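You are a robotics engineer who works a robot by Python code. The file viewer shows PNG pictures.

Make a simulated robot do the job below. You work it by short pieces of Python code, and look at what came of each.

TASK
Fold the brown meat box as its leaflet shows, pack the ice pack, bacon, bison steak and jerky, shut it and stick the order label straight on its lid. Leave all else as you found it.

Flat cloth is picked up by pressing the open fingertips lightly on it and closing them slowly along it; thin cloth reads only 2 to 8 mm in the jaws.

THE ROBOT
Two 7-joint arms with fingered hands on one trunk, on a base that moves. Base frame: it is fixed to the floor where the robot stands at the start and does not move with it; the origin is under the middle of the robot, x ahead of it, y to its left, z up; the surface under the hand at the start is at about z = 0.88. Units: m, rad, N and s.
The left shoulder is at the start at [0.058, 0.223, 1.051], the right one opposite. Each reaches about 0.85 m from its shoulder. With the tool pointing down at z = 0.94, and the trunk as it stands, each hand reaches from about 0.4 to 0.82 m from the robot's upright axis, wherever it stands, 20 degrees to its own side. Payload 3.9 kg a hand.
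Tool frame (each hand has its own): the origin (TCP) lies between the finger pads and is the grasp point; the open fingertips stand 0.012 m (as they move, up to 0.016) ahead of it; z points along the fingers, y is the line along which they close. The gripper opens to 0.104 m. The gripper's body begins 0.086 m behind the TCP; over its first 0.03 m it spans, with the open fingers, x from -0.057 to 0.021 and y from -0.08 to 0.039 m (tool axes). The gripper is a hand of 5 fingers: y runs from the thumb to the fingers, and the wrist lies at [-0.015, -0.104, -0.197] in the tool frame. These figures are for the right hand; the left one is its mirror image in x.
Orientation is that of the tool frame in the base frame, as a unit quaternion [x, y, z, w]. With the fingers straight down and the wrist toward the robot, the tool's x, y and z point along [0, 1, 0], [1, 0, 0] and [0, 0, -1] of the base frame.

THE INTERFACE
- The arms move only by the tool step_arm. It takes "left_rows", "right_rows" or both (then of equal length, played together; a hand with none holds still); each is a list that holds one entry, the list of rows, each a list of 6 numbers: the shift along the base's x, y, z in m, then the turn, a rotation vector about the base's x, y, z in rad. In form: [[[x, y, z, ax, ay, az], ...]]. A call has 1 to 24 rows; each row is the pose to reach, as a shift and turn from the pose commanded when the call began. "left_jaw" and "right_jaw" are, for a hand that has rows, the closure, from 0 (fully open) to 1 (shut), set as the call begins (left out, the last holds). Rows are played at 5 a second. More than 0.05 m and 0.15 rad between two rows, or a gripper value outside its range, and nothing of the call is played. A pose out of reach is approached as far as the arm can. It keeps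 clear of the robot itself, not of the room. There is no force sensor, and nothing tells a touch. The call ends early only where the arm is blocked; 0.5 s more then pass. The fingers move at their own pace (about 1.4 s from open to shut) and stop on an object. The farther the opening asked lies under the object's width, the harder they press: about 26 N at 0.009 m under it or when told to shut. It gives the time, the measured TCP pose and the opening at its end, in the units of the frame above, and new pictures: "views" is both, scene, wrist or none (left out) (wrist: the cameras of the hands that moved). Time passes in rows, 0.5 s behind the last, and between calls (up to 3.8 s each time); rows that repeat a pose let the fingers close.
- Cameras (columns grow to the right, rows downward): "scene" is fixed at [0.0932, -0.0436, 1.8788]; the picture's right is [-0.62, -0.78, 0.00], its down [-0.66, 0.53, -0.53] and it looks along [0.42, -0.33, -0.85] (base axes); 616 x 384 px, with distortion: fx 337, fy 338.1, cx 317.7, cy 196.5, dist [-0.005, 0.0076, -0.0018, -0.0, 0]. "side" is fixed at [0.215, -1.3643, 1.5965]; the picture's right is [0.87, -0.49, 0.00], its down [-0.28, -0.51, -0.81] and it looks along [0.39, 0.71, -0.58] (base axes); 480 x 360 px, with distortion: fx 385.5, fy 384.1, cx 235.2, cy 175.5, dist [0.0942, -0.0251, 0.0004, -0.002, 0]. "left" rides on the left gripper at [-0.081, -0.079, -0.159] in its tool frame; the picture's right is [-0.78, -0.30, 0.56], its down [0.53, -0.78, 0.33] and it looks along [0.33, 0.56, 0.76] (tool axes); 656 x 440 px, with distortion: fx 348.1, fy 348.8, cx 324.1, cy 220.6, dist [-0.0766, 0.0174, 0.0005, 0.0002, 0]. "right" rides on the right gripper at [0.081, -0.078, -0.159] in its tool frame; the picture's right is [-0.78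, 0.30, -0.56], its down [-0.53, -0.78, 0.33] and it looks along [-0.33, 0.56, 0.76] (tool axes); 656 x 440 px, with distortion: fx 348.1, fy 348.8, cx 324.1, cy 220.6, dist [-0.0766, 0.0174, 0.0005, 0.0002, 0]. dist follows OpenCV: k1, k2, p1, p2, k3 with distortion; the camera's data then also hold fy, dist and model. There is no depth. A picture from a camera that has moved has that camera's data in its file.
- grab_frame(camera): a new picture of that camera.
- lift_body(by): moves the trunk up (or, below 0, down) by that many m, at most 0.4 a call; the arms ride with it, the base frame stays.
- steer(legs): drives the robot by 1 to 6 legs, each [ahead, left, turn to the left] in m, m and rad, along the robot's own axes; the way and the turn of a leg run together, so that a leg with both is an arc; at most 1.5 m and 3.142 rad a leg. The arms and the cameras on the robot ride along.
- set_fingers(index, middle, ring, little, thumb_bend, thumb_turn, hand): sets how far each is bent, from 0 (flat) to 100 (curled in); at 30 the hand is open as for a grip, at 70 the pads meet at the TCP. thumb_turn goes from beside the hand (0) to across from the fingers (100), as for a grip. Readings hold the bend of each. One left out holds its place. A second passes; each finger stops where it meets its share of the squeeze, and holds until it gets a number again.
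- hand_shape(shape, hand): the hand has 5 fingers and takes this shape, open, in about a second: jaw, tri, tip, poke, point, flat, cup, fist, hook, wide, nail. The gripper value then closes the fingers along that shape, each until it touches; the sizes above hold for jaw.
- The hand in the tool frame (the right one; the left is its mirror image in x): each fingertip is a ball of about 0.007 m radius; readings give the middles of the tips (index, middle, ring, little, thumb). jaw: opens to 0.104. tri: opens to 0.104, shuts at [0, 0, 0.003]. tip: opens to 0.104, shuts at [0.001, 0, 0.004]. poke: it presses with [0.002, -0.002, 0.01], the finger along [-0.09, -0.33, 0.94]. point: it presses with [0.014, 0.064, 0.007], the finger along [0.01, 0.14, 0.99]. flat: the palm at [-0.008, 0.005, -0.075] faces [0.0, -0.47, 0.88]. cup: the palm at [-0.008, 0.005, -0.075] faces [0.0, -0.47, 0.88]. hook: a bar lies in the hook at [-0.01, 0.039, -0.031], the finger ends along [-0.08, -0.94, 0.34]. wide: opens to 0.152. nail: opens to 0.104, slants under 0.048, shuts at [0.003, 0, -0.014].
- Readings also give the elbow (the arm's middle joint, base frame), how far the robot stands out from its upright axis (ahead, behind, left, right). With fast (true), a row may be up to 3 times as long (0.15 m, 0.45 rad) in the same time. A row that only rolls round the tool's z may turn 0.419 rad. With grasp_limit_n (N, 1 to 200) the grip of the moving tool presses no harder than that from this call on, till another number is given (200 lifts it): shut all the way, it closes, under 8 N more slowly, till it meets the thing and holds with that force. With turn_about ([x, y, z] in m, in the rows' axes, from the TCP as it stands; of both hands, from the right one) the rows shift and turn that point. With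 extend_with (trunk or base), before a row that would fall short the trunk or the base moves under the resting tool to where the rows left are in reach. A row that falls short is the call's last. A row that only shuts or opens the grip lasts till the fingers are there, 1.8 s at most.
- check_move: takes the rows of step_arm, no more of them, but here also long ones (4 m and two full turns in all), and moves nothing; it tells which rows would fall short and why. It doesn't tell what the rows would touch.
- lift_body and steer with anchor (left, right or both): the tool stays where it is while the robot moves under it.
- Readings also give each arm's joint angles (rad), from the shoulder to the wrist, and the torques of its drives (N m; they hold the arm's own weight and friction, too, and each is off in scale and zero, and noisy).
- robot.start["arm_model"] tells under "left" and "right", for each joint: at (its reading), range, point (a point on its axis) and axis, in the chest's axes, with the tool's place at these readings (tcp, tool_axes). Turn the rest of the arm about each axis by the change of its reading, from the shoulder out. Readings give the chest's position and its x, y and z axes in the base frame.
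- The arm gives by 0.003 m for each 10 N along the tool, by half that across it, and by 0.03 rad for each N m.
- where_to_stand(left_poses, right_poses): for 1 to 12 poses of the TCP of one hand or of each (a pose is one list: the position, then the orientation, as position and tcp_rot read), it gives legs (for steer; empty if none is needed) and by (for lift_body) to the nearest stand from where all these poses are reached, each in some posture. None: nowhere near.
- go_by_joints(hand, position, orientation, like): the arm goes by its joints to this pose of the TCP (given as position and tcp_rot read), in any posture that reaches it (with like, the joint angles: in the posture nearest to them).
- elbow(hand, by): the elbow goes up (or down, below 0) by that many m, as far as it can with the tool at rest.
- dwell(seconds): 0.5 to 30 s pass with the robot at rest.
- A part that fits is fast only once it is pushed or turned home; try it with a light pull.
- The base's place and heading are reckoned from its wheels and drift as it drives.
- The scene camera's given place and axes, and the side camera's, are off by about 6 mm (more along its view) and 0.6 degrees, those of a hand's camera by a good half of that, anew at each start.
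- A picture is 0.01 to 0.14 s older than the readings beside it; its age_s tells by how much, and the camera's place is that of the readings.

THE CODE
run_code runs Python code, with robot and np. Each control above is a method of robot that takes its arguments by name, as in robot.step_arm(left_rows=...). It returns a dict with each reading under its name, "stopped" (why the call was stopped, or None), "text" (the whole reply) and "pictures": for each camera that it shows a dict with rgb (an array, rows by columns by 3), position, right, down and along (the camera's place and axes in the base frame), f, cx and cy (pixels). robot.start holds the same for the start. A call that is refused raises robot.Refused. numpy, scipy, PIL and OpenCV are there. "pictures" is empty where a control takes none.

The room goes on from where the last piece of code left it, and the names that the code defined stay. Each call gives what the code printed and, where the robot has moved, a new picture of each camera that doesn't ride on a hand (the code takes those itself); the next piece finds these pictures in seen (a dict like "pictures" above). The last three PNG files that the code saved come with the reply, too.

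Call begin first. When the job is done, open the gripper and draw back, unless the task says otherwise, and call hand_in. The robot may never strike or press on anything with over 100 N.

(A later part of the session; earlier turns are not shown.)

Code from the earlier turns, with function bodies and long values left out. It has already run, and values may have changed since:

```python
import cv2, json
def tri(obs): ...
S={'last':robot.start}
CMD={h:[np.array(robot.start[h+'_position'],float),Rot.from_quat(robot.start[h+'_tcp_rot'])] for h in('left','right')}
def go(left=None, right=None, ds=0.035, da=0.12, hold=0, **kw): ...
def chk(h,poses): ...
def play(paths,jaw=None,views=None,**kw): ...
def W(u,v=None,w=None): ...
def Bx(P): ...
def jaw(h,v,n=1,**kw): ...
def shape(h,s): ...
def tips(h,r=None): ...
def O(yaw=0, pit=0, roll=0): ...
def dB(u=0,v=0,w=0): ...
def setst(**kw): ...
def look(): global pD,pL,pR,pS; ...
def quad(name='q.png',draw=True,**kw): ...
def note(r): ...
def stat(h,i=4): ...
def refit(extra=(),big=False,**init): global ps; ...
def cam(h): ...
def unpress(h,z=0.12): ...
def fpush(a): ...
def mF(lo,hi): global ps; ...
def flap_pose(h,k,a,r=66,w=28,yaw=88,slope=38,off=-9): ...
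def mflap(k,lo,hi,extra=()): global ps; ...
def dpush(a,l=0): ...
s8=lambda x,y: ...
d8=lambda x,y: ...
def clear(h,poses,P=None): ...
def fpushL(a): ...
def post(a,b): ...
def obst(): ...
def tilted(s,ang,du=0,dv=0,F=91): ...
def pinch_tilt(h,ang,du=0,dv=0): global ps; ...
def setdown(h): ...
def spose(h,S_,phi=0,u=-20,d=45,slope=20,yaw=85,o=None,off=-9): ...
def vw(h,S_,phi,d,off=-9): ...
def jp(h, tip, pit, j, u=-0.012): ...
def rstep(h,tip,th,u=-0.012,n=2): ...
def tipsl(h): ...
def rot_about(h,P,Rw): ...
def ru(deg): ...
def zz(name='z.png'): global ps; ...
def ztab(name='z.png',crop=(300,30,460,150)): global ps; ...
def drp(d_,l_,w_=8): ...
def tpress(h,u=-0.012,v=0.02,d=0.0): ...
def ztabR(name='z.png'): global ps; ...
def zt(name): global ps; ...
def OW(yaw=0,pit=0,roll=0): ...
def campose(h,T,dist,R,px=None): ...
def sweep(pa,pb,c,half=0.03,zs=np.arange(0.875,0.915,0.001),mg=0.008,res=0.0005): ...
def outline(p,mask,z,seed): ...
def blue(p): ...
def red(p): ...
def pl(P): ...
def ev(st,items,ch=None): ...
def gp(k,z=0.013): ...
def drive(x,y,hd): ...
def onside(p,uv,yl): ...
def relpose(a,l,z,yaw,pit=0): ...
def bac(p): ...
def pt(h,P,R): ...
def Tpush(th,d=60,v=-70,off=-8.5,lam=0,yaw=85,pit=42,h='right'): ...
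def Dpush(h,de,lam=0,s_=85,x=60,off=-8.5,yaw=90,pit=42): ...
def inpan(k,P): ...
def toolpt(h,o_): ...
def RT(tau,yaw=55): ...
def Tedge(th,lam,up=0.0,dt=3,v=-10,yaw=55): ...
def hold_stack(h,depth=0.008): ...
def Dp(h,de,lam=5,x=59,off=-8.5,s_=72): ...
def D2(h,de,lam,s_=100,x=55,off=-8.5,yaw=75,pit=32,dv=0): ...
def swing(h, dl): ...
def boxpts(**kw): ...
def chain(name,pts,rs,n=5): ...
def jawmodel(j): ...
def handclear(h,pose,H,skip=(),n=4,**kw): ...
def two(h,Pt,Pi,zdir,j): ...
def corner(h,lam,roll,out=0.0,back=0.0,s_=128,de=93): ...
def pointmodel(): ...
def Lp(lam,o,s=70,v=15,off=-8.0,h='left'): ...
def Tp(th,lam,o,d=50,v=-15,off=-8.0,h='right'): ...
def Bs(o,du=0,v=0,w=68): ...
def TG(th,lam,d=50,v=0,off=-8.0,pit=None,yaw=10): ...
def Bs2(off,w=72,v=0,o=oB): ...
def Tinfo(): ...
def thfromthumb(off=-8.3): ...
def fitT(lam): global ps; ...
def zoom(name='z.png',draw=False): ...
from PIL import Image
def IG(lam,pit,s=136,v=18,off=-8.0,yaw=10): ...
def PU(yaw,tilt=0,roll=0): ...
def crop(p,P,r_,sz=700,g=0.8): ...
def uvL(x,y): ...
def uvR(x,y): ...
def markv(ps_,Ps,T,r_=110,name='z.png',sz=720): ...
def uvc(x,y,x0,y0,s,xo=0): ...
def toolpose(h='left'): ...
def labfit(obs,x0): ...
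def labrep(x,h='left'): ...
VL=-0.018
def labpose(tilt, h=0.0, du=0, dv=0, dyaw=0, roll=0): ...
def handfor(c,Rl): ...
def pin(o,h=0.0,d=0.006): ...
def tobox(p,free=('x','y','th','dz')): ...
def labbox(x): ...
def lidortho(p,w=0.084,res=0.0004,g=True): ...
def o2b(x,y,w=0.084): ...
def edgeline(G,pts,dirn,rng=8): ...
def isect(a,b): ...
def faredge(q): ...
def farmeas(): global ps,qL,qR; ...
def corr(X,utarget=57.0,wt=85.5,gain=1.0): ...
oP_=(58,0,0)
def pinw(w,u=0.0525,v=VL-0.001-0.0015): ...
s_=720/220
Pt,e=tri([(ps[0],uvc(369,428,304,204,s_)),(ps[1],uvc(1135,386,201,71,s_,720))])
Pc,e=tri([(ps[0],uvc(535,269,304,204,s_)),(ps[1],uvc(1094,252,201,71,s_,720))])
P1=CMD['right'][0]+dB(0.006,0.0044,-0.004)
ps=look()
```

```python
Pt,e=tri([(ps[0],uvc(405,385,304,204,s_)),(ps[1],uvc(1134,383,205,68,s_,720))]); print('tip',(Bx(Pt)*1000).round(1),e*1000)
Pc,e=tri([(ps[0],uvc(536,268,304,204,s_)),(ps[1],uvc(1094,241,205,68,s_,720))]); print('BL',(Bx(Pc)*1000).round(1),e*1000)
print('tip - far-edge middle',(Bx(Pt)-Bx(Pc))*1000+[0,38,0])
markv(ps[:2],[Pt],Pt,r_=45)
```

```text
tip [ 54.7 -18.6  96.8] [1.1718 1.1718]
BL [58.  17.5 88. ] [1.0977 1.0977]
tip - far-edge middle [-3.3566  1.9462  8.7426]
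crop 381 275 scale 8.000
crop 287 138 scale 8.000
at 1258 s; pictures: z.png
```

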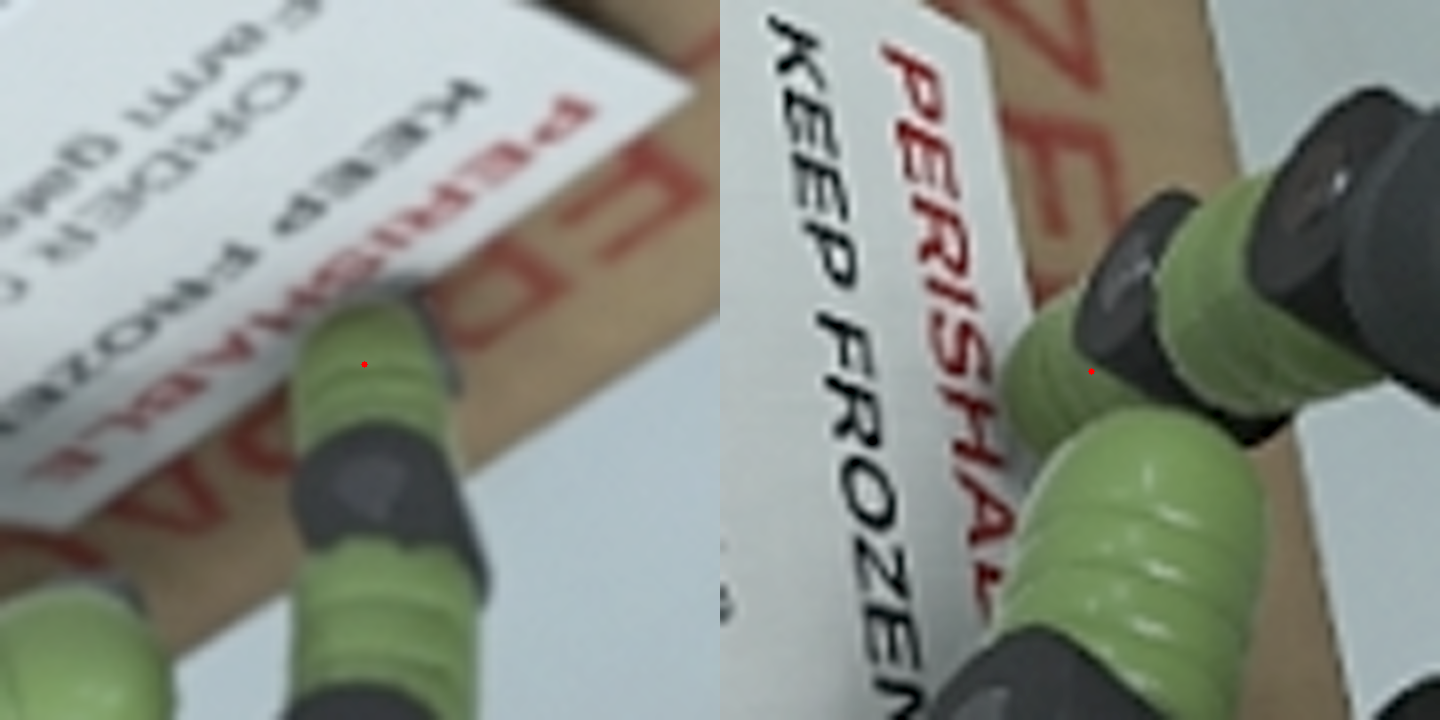

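```python
P2=CMD['right'][0].copy()
go(right=[(P2+[0,0,0.004],None),(P2+dB(-0.0042,-0.0015,0.004),None)],ds=0.003,hold=1); stat('right',0)
for dz in(0.0,-0.002,-0.004):
    go(right=(P2+dB(-0.0042,-0.0015,dz),None),ds=0.002,hold=1); stat('right',0); print(S['last']['right_fingertips'][0])
ps=look(); markv(ps[:2],None,Pt,r_=60)
```

```text
r err [ 0.2 -2.8 -1.2] tip [ 54.9 -19.2  97.9] tq [18.55, -0.63, 4.3, 4.16, 0.48, 0.54, -0.01]
r err [-0.9 -2.3  0.2] tip [ 53.6 -18.7  95.3] tq [18.16, 0.29, 4.32, 4.68, 0.38, 0.63, 0.06]
[0.0143, 0.0632, -0.0006]
r err [-0.9 -0.9 -0.1] tip [ 53.8 -17.3  93.1] tq [17.2, 0.01, 4.0, 4.45, 0.3, 0.53, 0.06]
[0.0143, 0.0632, -0.0006]
r err [-1.  -1.8  0.9] tip [ 53.7 -18.2  92.3] tq [16.44, -0.01, 3.76, 4.13, 0.33, 0.4, -0.06]
[0.0143, 0.0632, -0.0006]
crop 366 259 scale 6.000
crop 280 121 scale 6.000
at 1261 s; pictures: scene, side, z.png
```

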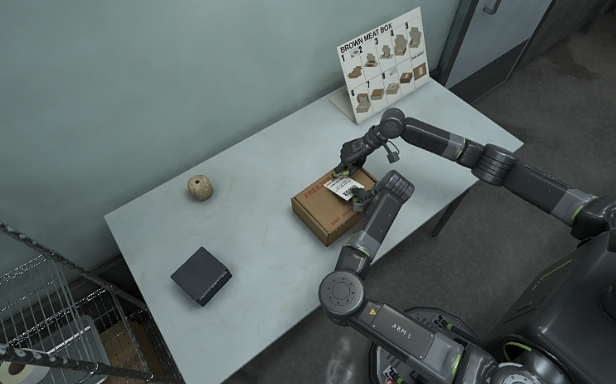

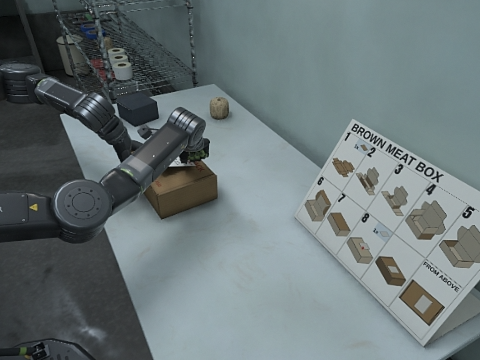

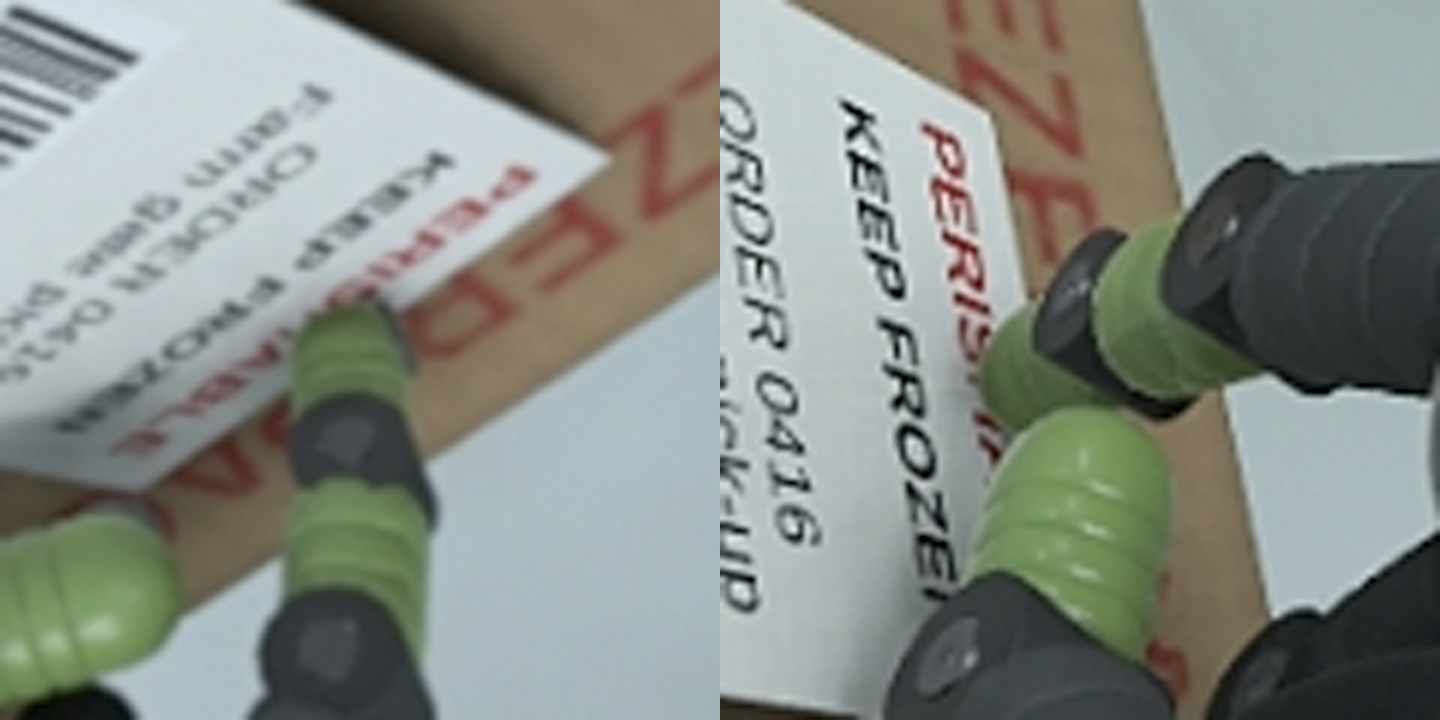

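```python
go(right=(CMD['right'][0]-[0,0,0.0012],None),ds=0.002,hold=1)
r=jaw('left',0.88,n=5); print(r['left_opening'],(Bx(tips('left'))[[0,1,4]]*1000).round(1)); stat('left',0); stat('right',0)
ps=look(); markv(ps[:2],None,W(0.0,VL,0.1),r_=130)
qL,qR=tobox(ps[0]),tobox(ps[1]); Image.fromarray(np.hstack([lidortho(qL),lidortho(qR)])).save('m.png')
```

```text
0.014 [[-36.  -10.9 100.7]
 [-38.1 -26.3 101.4]
 [-26.4 -20.3 126.1]]
l err [ 1.1 -0.2 -1.7] tip [-36.  -10.9 100.7] tq [12.86, 0.09, 5.46, 0.2, -0.49, 0.29, -0.09]
r err [-0.7 -1.2  0.4] tip [ 53.7 -18.4  90.1] tq [15.78, -0.22, 2.99, 3.7, 0.07, -0.05, -0.06]
crop 244 157 scale 2.769
crop 131 35 scale 2.769
fit n 103 med 0.61 x=501.0(0.3) y=-435.3(0.2) th=3.9(0.1) dz=1.5(0.3)
fit n 133 med 0.65 x=495.8(0.1) y=-436.2(0.1) th=3.7(0.1) dz=1.1(0.2)
at 1264 s; pictures: scene, side, z.png, m.png
```

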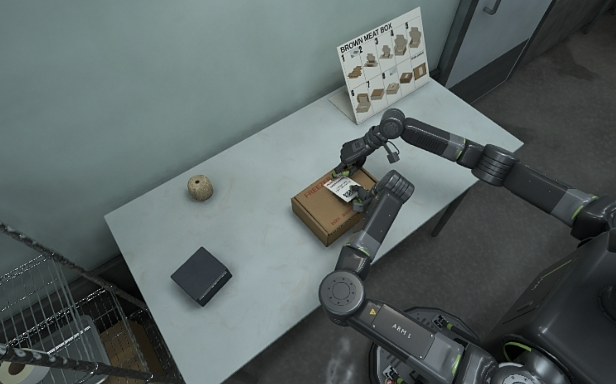

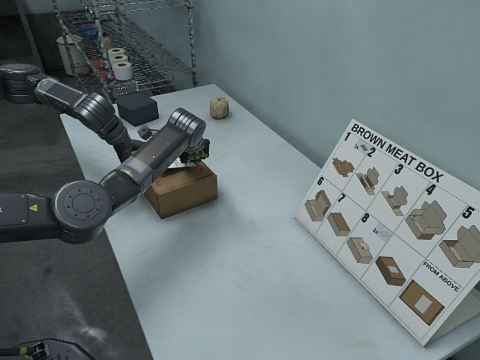

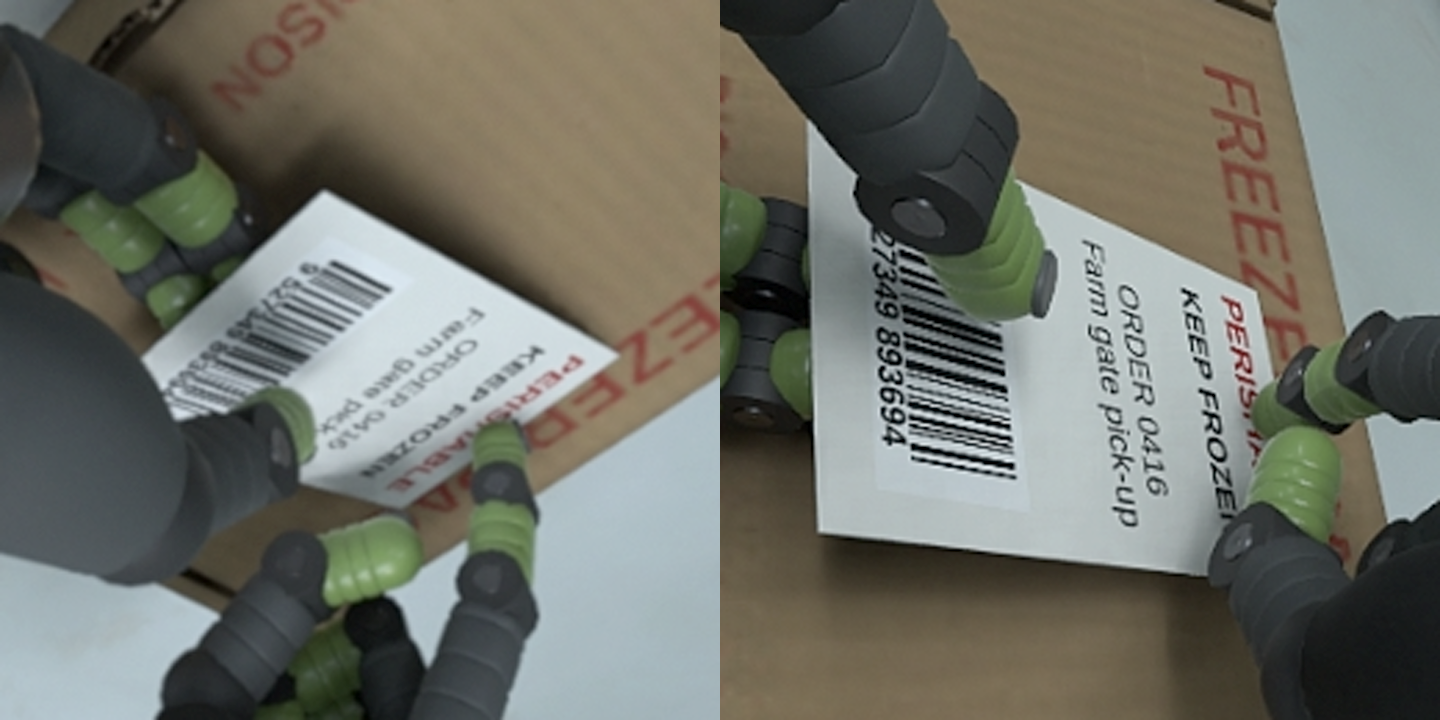

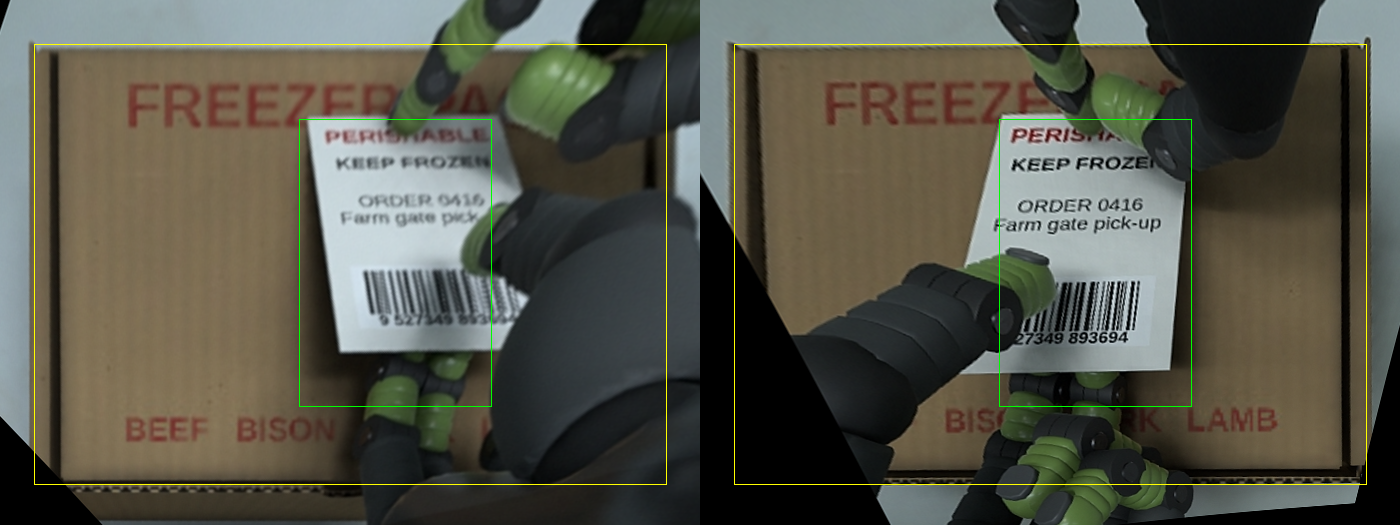

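```python
PL0=CMD['left'][0].copy(); PR0=CMD['right'][0].copy()
go(left=[(PL0+dB(-0.003,0,0.005),None),(PL0+dB(-0.014,0,0.007),None)],right=[(PR0,None),(PR0-[0,0,0.001],None)],ds=0.002,hold=1)
stat('left',0); stat('right',0)
ps=look(); markv(ps[:2],None,W(0.0,VL,0.1),r_=130,name='z0.png')
go(left=[(PL0+dB(-0.028,0,0.007),None),(PL0+dB(-0.045,0,0.010),None)],right=[(PR0-[0,0,0.002],None),(PR0-[0,0,0.002],None)],ds=0.002,hold=2)
stat('left',0); stat('right',0)
ps=look(); markv(ps[:2],None,W(0.0,VL,0.1),r_=130)
qL,qR=tobox(ps[0]),tobox(ps[1]); Image.fromarray(np.hstack([lidortho(qL),lidortho(qR)])).save('m.png')
```

```text
l err [ 0.7 -1.2  0.7] tip [-50.4 -11.9 110.1] tq [12.62, -1.09, 5.89, 0.44, -0.56, 0.29, -0.07]
r err [0.1 0.3 2.3] tip [ 54.4 -16.9  91.3] tq [15.02, -0.56, 2.41, 2.98, -0.07, -0.16, -0.12]
crop 258 159 scale 2.769
crop 131 36 scale 2.769
l err [ 1.4 -2.1  0.6] tip [-80.8 -12.8 113. ] tq [11.8, -0.23, 5.76, 0.41, -0.45, 0.26, -0.07]
r err [-1.3 -2.8  0.9] tip [ 52.9 -20.1  89.4] tq [15.94, -0.42, 3.21, 4.18, 0.2, 0.3, 0.01]
crop 288 176 scale 2.769
crop 132 33 scale 2.769
fit n 146 med 0.58 x=498.5(0.3) y=-435.6(0.2) th=3.8(0.1) dz=3.2(0.3)
fit n 133 med 0.62 x=496.2(0.1) y=-435.4(0.1) th=3.6(0.1) dz=1.0(0.2)
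at 1270 s; pictures: scene, side, z0.png, z.png, m.png
```

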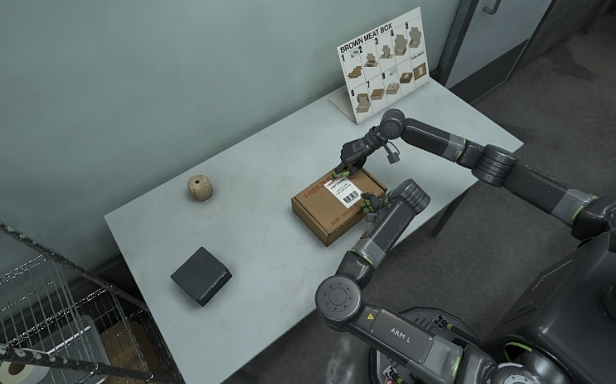

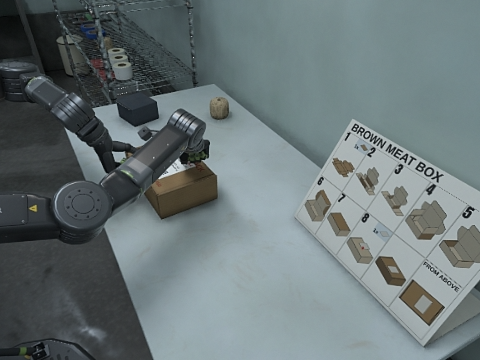

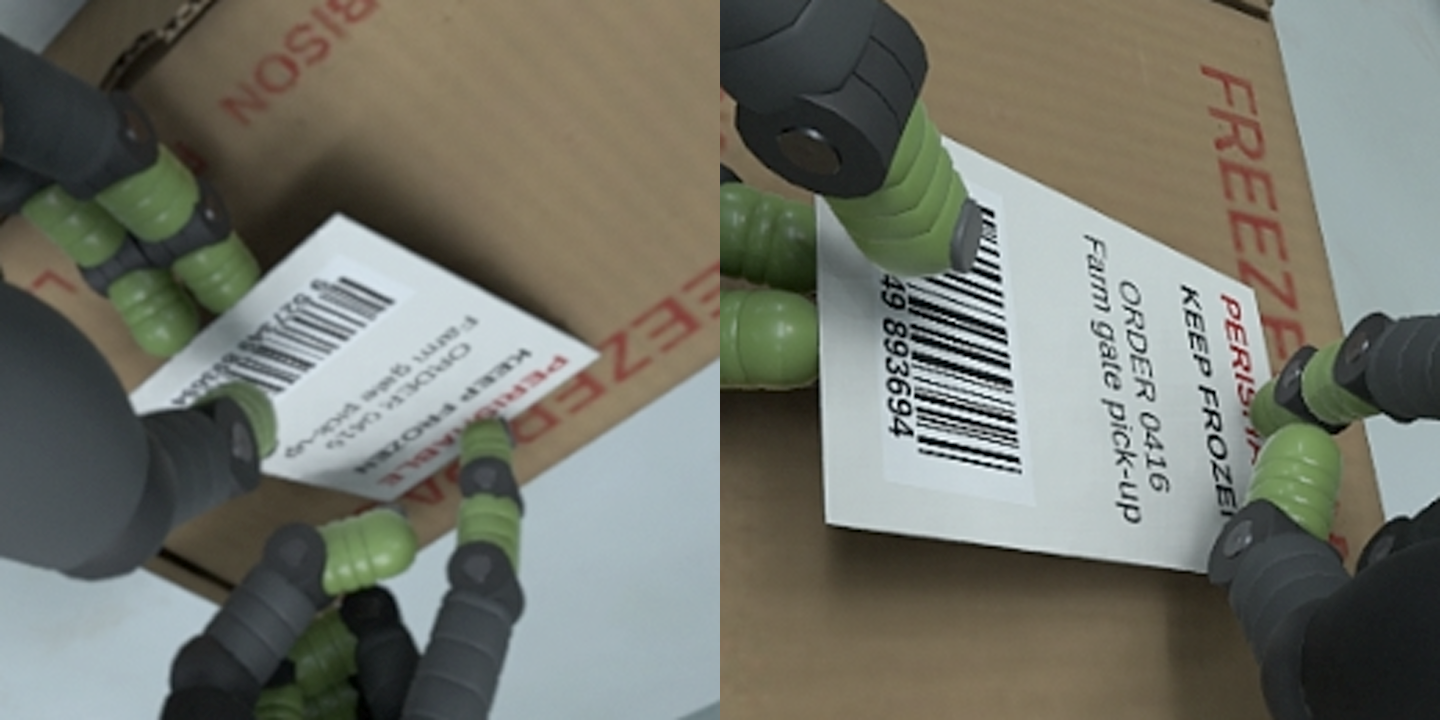

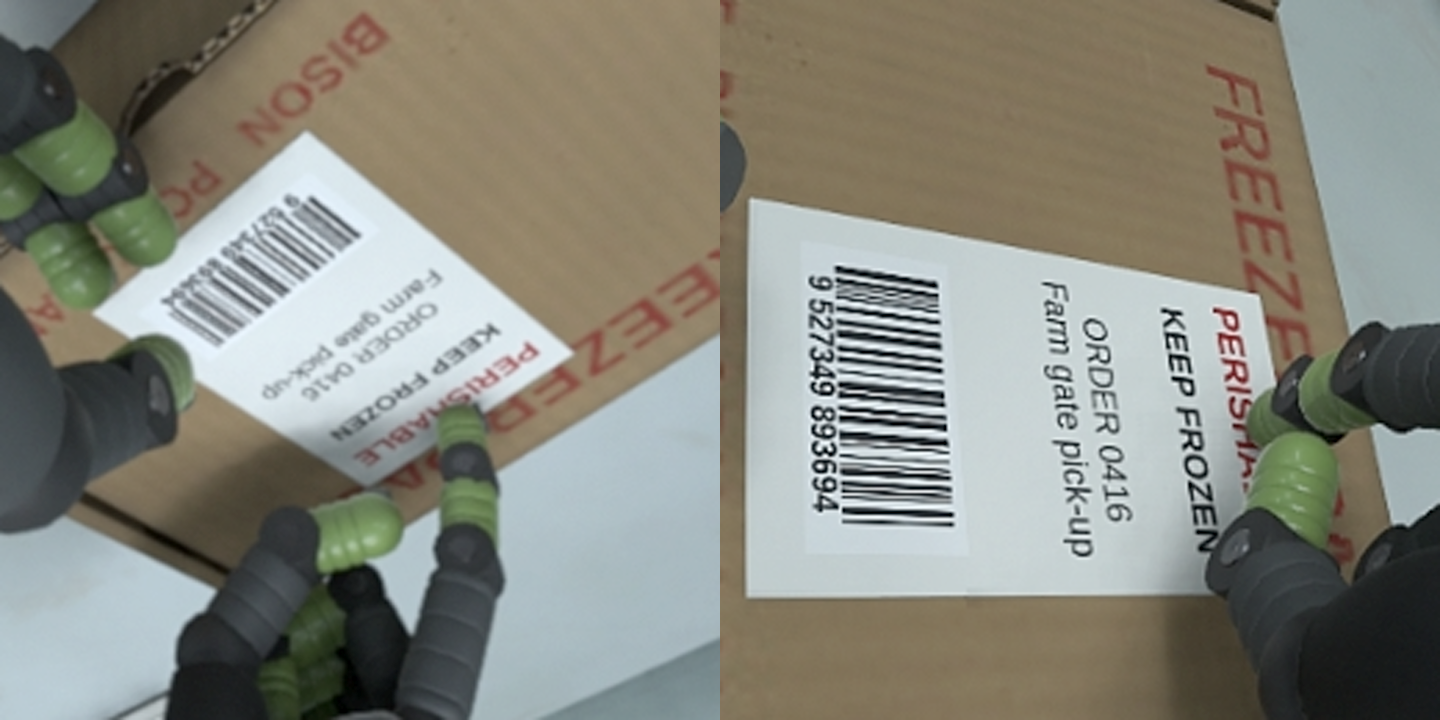

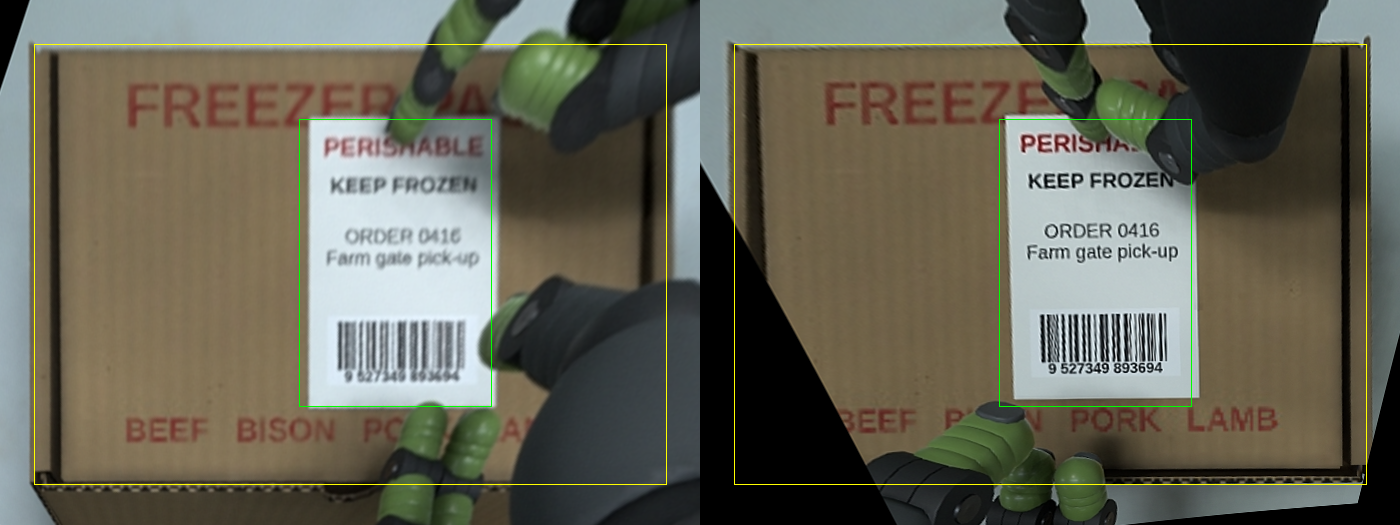

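```python
go(left=[(CMD['left'][0]+dB(-0.04,0.01,0.03),None),(CMD['left'][0]+dB(-0.07,0.16,0.09),None)],ds=0.02)
def lidw(u): return 0.0835-(0.0865-u)*np.tan(np.radians(1.8))
def press(u,v,pre=0.009,hold=4,first=False):
    w0=lidw(u)+0.0085
    if not first:
        go(right=pinw(w0+0.014,u=u,v=v),ds=0.02,hold=1); t0=S['last']['right_joint torques'][0]
    else: t0=18.3
    go(right=pinw(w0-pre,u=u,v=v),ds=0.003,hold=hold); r=S['last']
    print('press u %.0f v %.0f'%(u*1000,v*1000),'tip',(Bx(tips('right')[0])*1000).round(1),'err z %.1f'%((r['right_position'][2]-CMD['right'][0][2])*1000),'force ~%.1f N'%((t0-r['right_joint torques'][0])/0.6),r['right_fingertips'][0])
    go(right=(CMD['right'][0]+[0,0,pre+0.014],None),ds=0.006)
go(right=(CMD['right'][0]+[0,0,0.02],None),ds=0.005)
press(0.0,-0.019); press(0.042,-0.019); press(-0.042,-0.019)
go(right=(CMD['right'][0]+dB(0.09,-0.04,0.06),None),ds=0.02,hold=1)
ps=look(); qL,qR=tobox(ps[0]),tobox(ps[1]); Image.fromarray(np.hstack([lidortho(qL),lidortho(qR)])).save('m.png'); quad('q.png',False)
```

```text
press u 0 v -19 tip [ -0.  -19.7  87.2] err z 4.3 force ~8.3 N [0.0139, 0.0628, -0.0003]
press u 42 v -19 tip [ 42.  -20.2  89. ] err z 4.3 force ~7.5 N [0.0133, 0.0631, -0.0008]
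press u -42 v -19 tip [-42.  -19.4  85.4] err z 4.6 force ~7.5 N [0.014, 0.0632, 0.0006]
fit n 242 med 0.45 x=497.8(0.7) y=-433.6(0.2) th=4.0(0.1) dz=4.2(0.5)
fit n 301 med 0.75 x=496.5(0.1) y=-436.5(0.1) th=4.6(0.1) dz=2.9(0.2)
at 1291 s; pictures: scene, side, m.png, q.png
```

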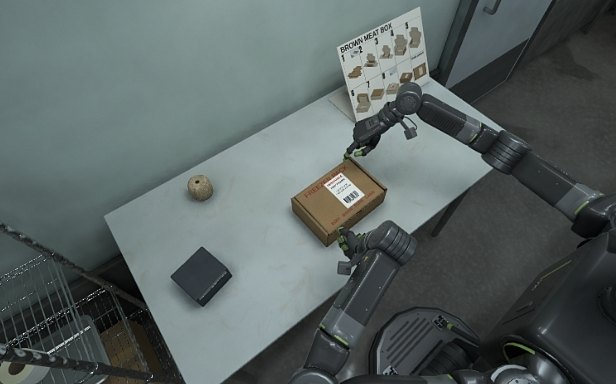

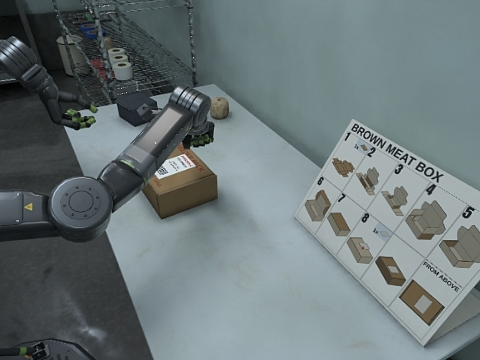

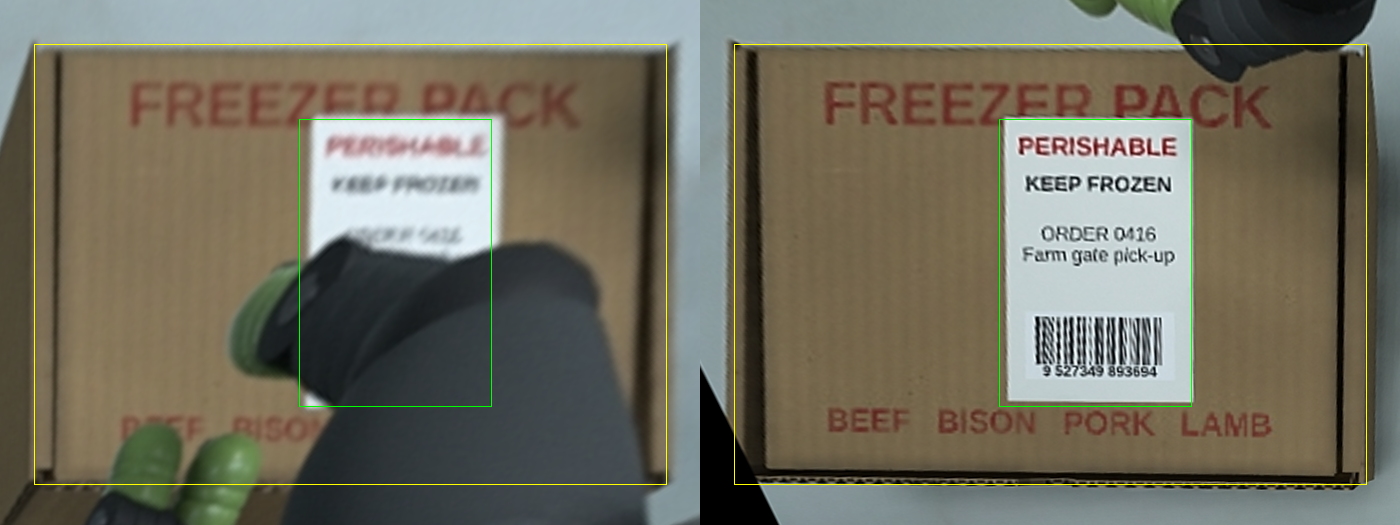

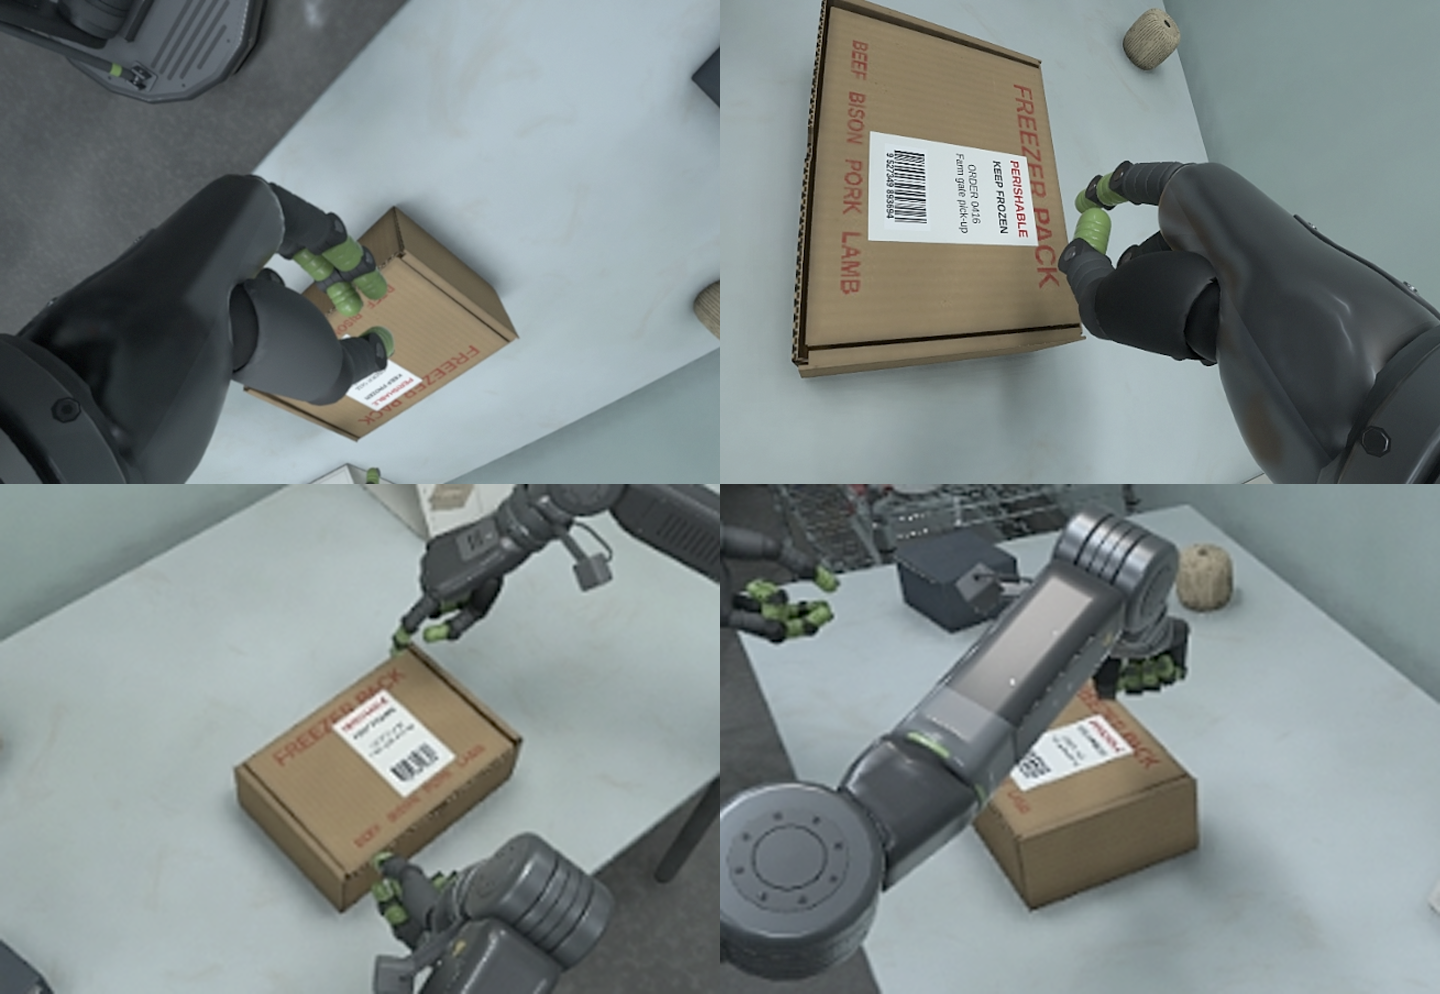

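```python
Pview=[CMD['right'][0].copy(),CMD['right'][1]]
for u,v in((0.044,0.006),(0.044,-0.045),(-0.044,-0.045),(-0.044,0.006),(0.0,-0.019)): press(u,v,pre=0.011,hold=6)
go(right=[(CMD['right'][0]+[0,0,0.03],None),tuple(Pview)],ds=0.02,hold=2)
pA=cam('right')
# light drag
u,v=0.0,-0.019; w0=lidw(u)+0.0085
go(right=[pinw(w0+0.03,u=u,v=v),pinw(w0+0.01,u=u,v=v)],ds=0.02,hold=1); t0=S['last']['right_joint torques'][0]
go(right=pinw(w0-0.004,u=u,v=v),ds=0.003,hold=2); print('force ~%.1f'%((t0-S['last']['right_joint torques'][0])/0.6),(Bx(tips('right')[0])*1000).round(1))
go(right=pinw(w0-0.004,u=u,v=v+0.008),ds=0.001,hold=2); print((Bx(tips('right')[0])*1000).round(1))
go(right=pinw(w0+0.02,u=u,v=v+0.008),ds=0.005)
go(right=[(CMD['right'][0]+[0,0,0.03],None),tuple(Pview)],ds=0.02,hold=2)
pB=cam('right')
def reg(A,B,box):
    x0,x1,y0,y1=box; a=A[y0:y1,x0:x1].mean(2).astype(np.float32); b=B[y0:y1,x0:x1].mean(2).astype(np.float32)
    M=np.eye(2,3,dtype=np.float32); cc,M=cv2.findTransformECC(a,b,M,cv2.MOTION_TRANSLATION); return (M[:,2]*0.4).round(2),round(cc,3)
A,B=lidortho(pA,g=False),lidortho(pB,g=False)
print('label shift mm',reg(A,B,(315,485,125,395)),'lid print shift mm',reg(A,B,(110,290,70,140)),reg(A,B,(110,590,408,445)))
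Image.fromarray(np.hstack([A,B])).save('m.png')
```

```text
press u 44 v 6 tip [42.7  5.9 88.2] err z 6.4 force ~8.3 N [0.014, 0.0632, 0.0006]
press u 44 v -45 tip [ 45.4 -46.2  88.3] err z 5.7 force ~10.2 N [0.0138, 0.0631, -0.0001]
press u -44 v -45 tip [-43.7 -44.8  86.7] err z 6.9 force ~10.0 N [0.014, 0.0632, 0.0001]
press u -44 v 6 tip [-44.    5.4  86.4] err z 6.9 force ~8.4 N [0.014, 0.0632, 0.0001]
press u 0 v -19 tip [  0.2 -19.5  86.6] err z 5.7 force ~9.5 N [0.014, 0.0632, 0.0001]
force ~3.2 [ -0.4 -20.1  87.1]
[ -0.8 -14.1  88.4]
label shift mm (array([ 0.04, -0.09], dtype=float32), 0.989) lid print shift mm (array([ 0.02, -0.12], dtype=float32), 0.95) (array([ 0.03, -0.1 ], dtype=float32), 0.922)
at 1331 s; pictures: scene, side, m.png
```

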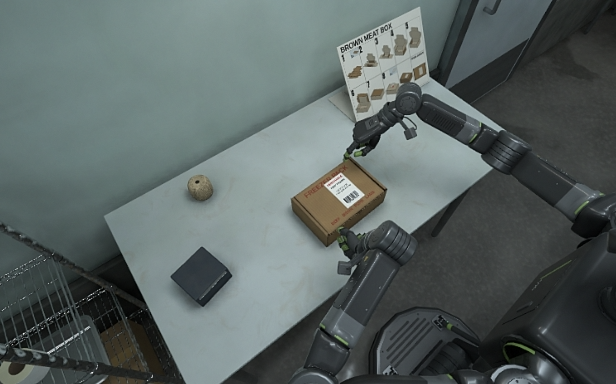

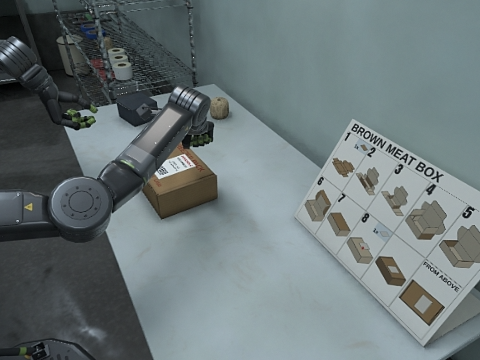

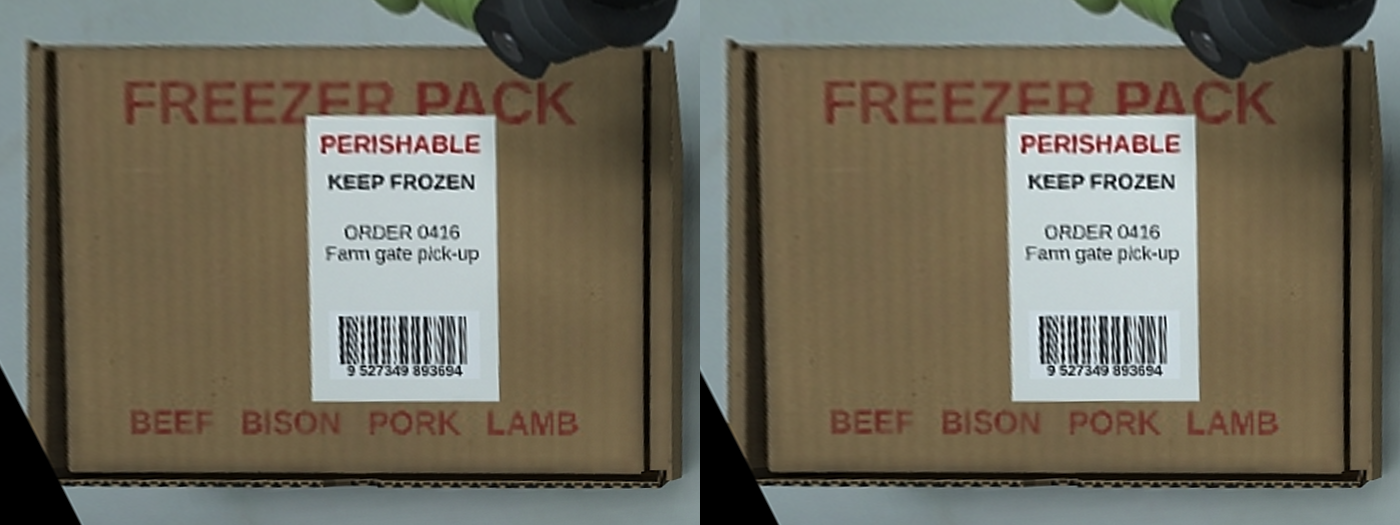

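```python
go(right=(CMD['right'][0]+[0,0,0.05],None),left=(CMD['left'][0]+[0,0,0.04],None))
PRf=campose('right',W(0,0,0.06),0.46,OW(30,12),px=(190,200)); print(PRf[0],chk('right',PRf)[:40])
go(right=PRf,left=(CMD['left'][0]+dB(0.0,0.12,0.03),None),ds=0.03,hold=1)
shape('left','jaw'); shape('right','jaw')
play({h:[CMD[h]]*6 for h in CMD},jaw={'left':0,'right':0},grasp_limit_n=200)
note(robot.dwell(seconds=8))
for h in('left','right'): print(h,S['last'][h+'_opening'],np.round(CMD[h][0],3),(Bx(tips(h))*1000).round()[[0,4]].tolist())
setst(lid=91.8)
refit(['lid','B','F','SL','SR'])
quad('q.png',False)
st_=robot.start['pictures']
Image.fromarray(np.vstack([np.hstack([st_['scene']['rgb'],ps[2]['rgb']]),np.hstack([cv2.resize(st_['side']['rgb'],(616,462)),cv2.resize(ps[3]['rgb'],(616,462))])])).save('m.png')
```

```text
[ 0.3813 -0.5962  1.1593] every row is in reach
right fingertips a
left 0.0982 [ 0.329 -0.185  1.168] [[-172.0, 270.0, 231.0], [-125.0, 256.0, 340.0]]
right 0.0971 [ 0.381 -0.596  1.159] [[-79.0, -125.0, 285.0], [-180.0, -181.0, 263.0]]
fit n 1150 med 0.46 x=498.4(0.2) y=-437.0(0.2) th=3.9(0.1) lid=90.3(0.5) B=91.0(0.3) F=87.6(0.2) SL=89.1(0.3) SR=91.6(0.2)
at 1346 s; pictures: scene, side, q.png, m.png
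```

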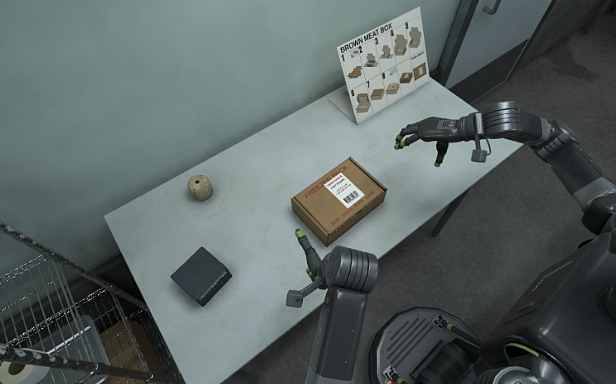

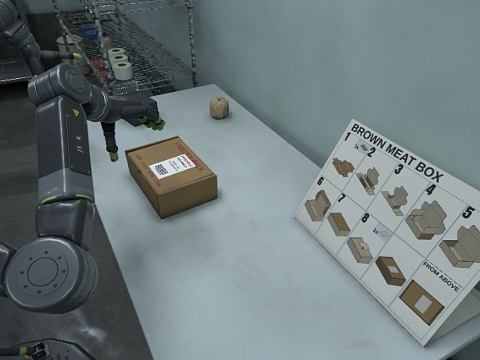

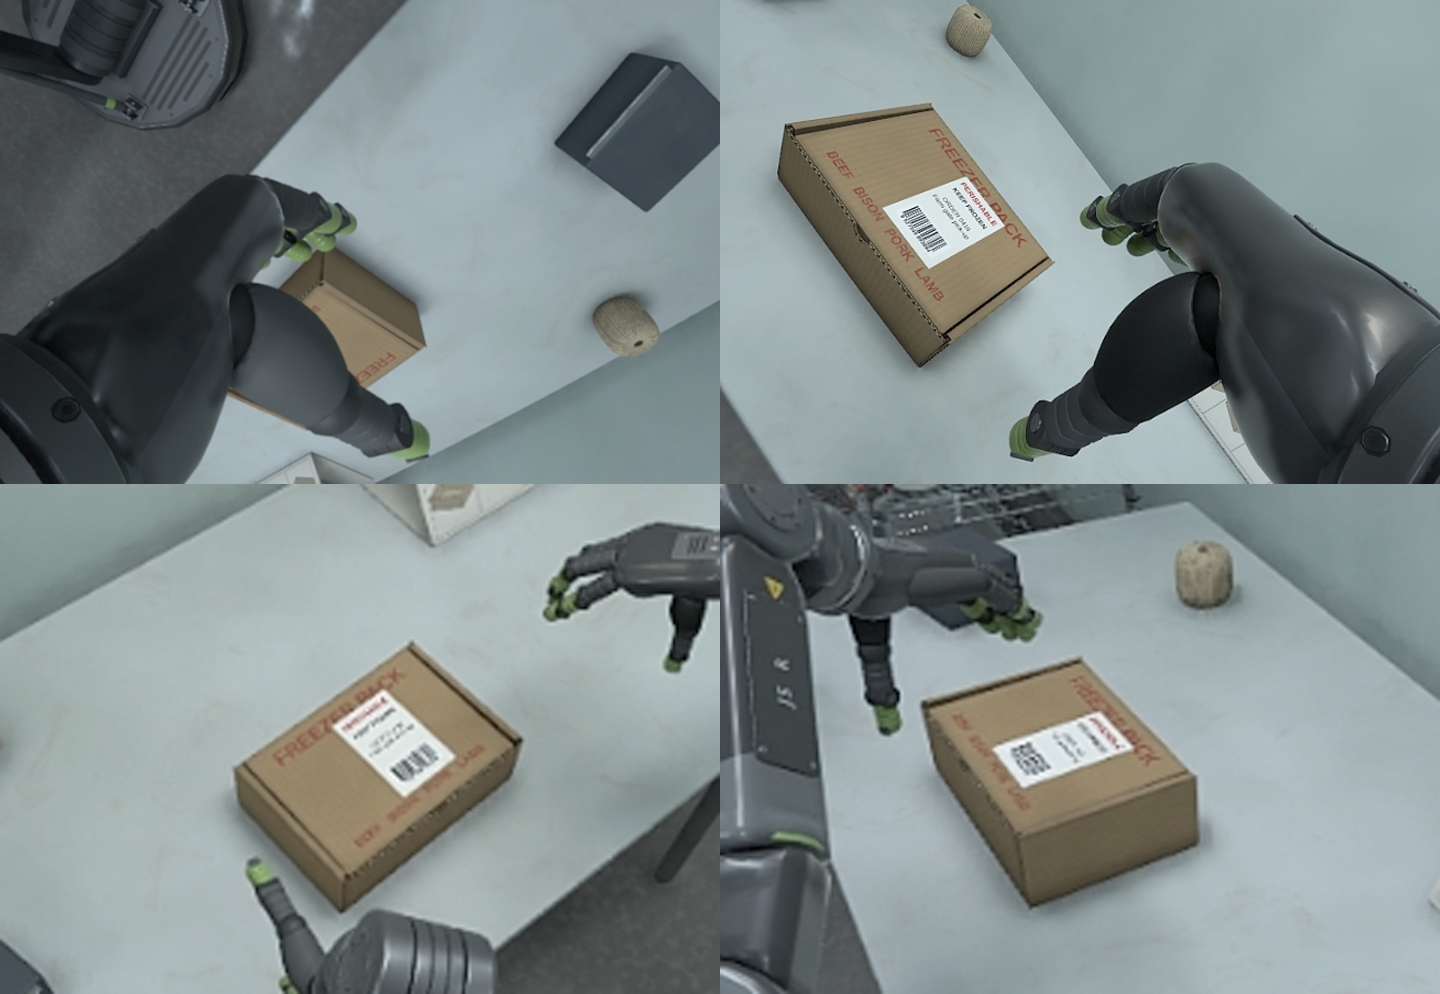

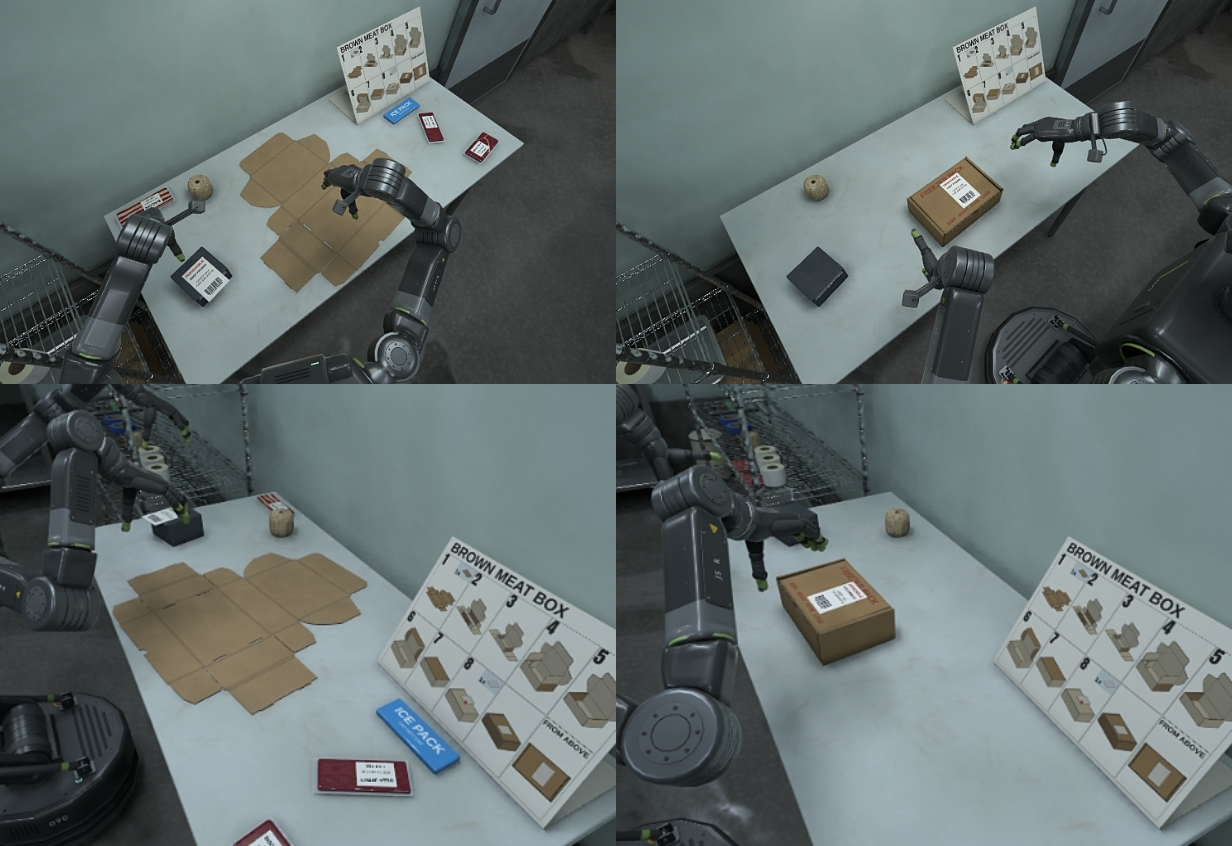

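Request:
hand_in()

```text
Handed in.
```

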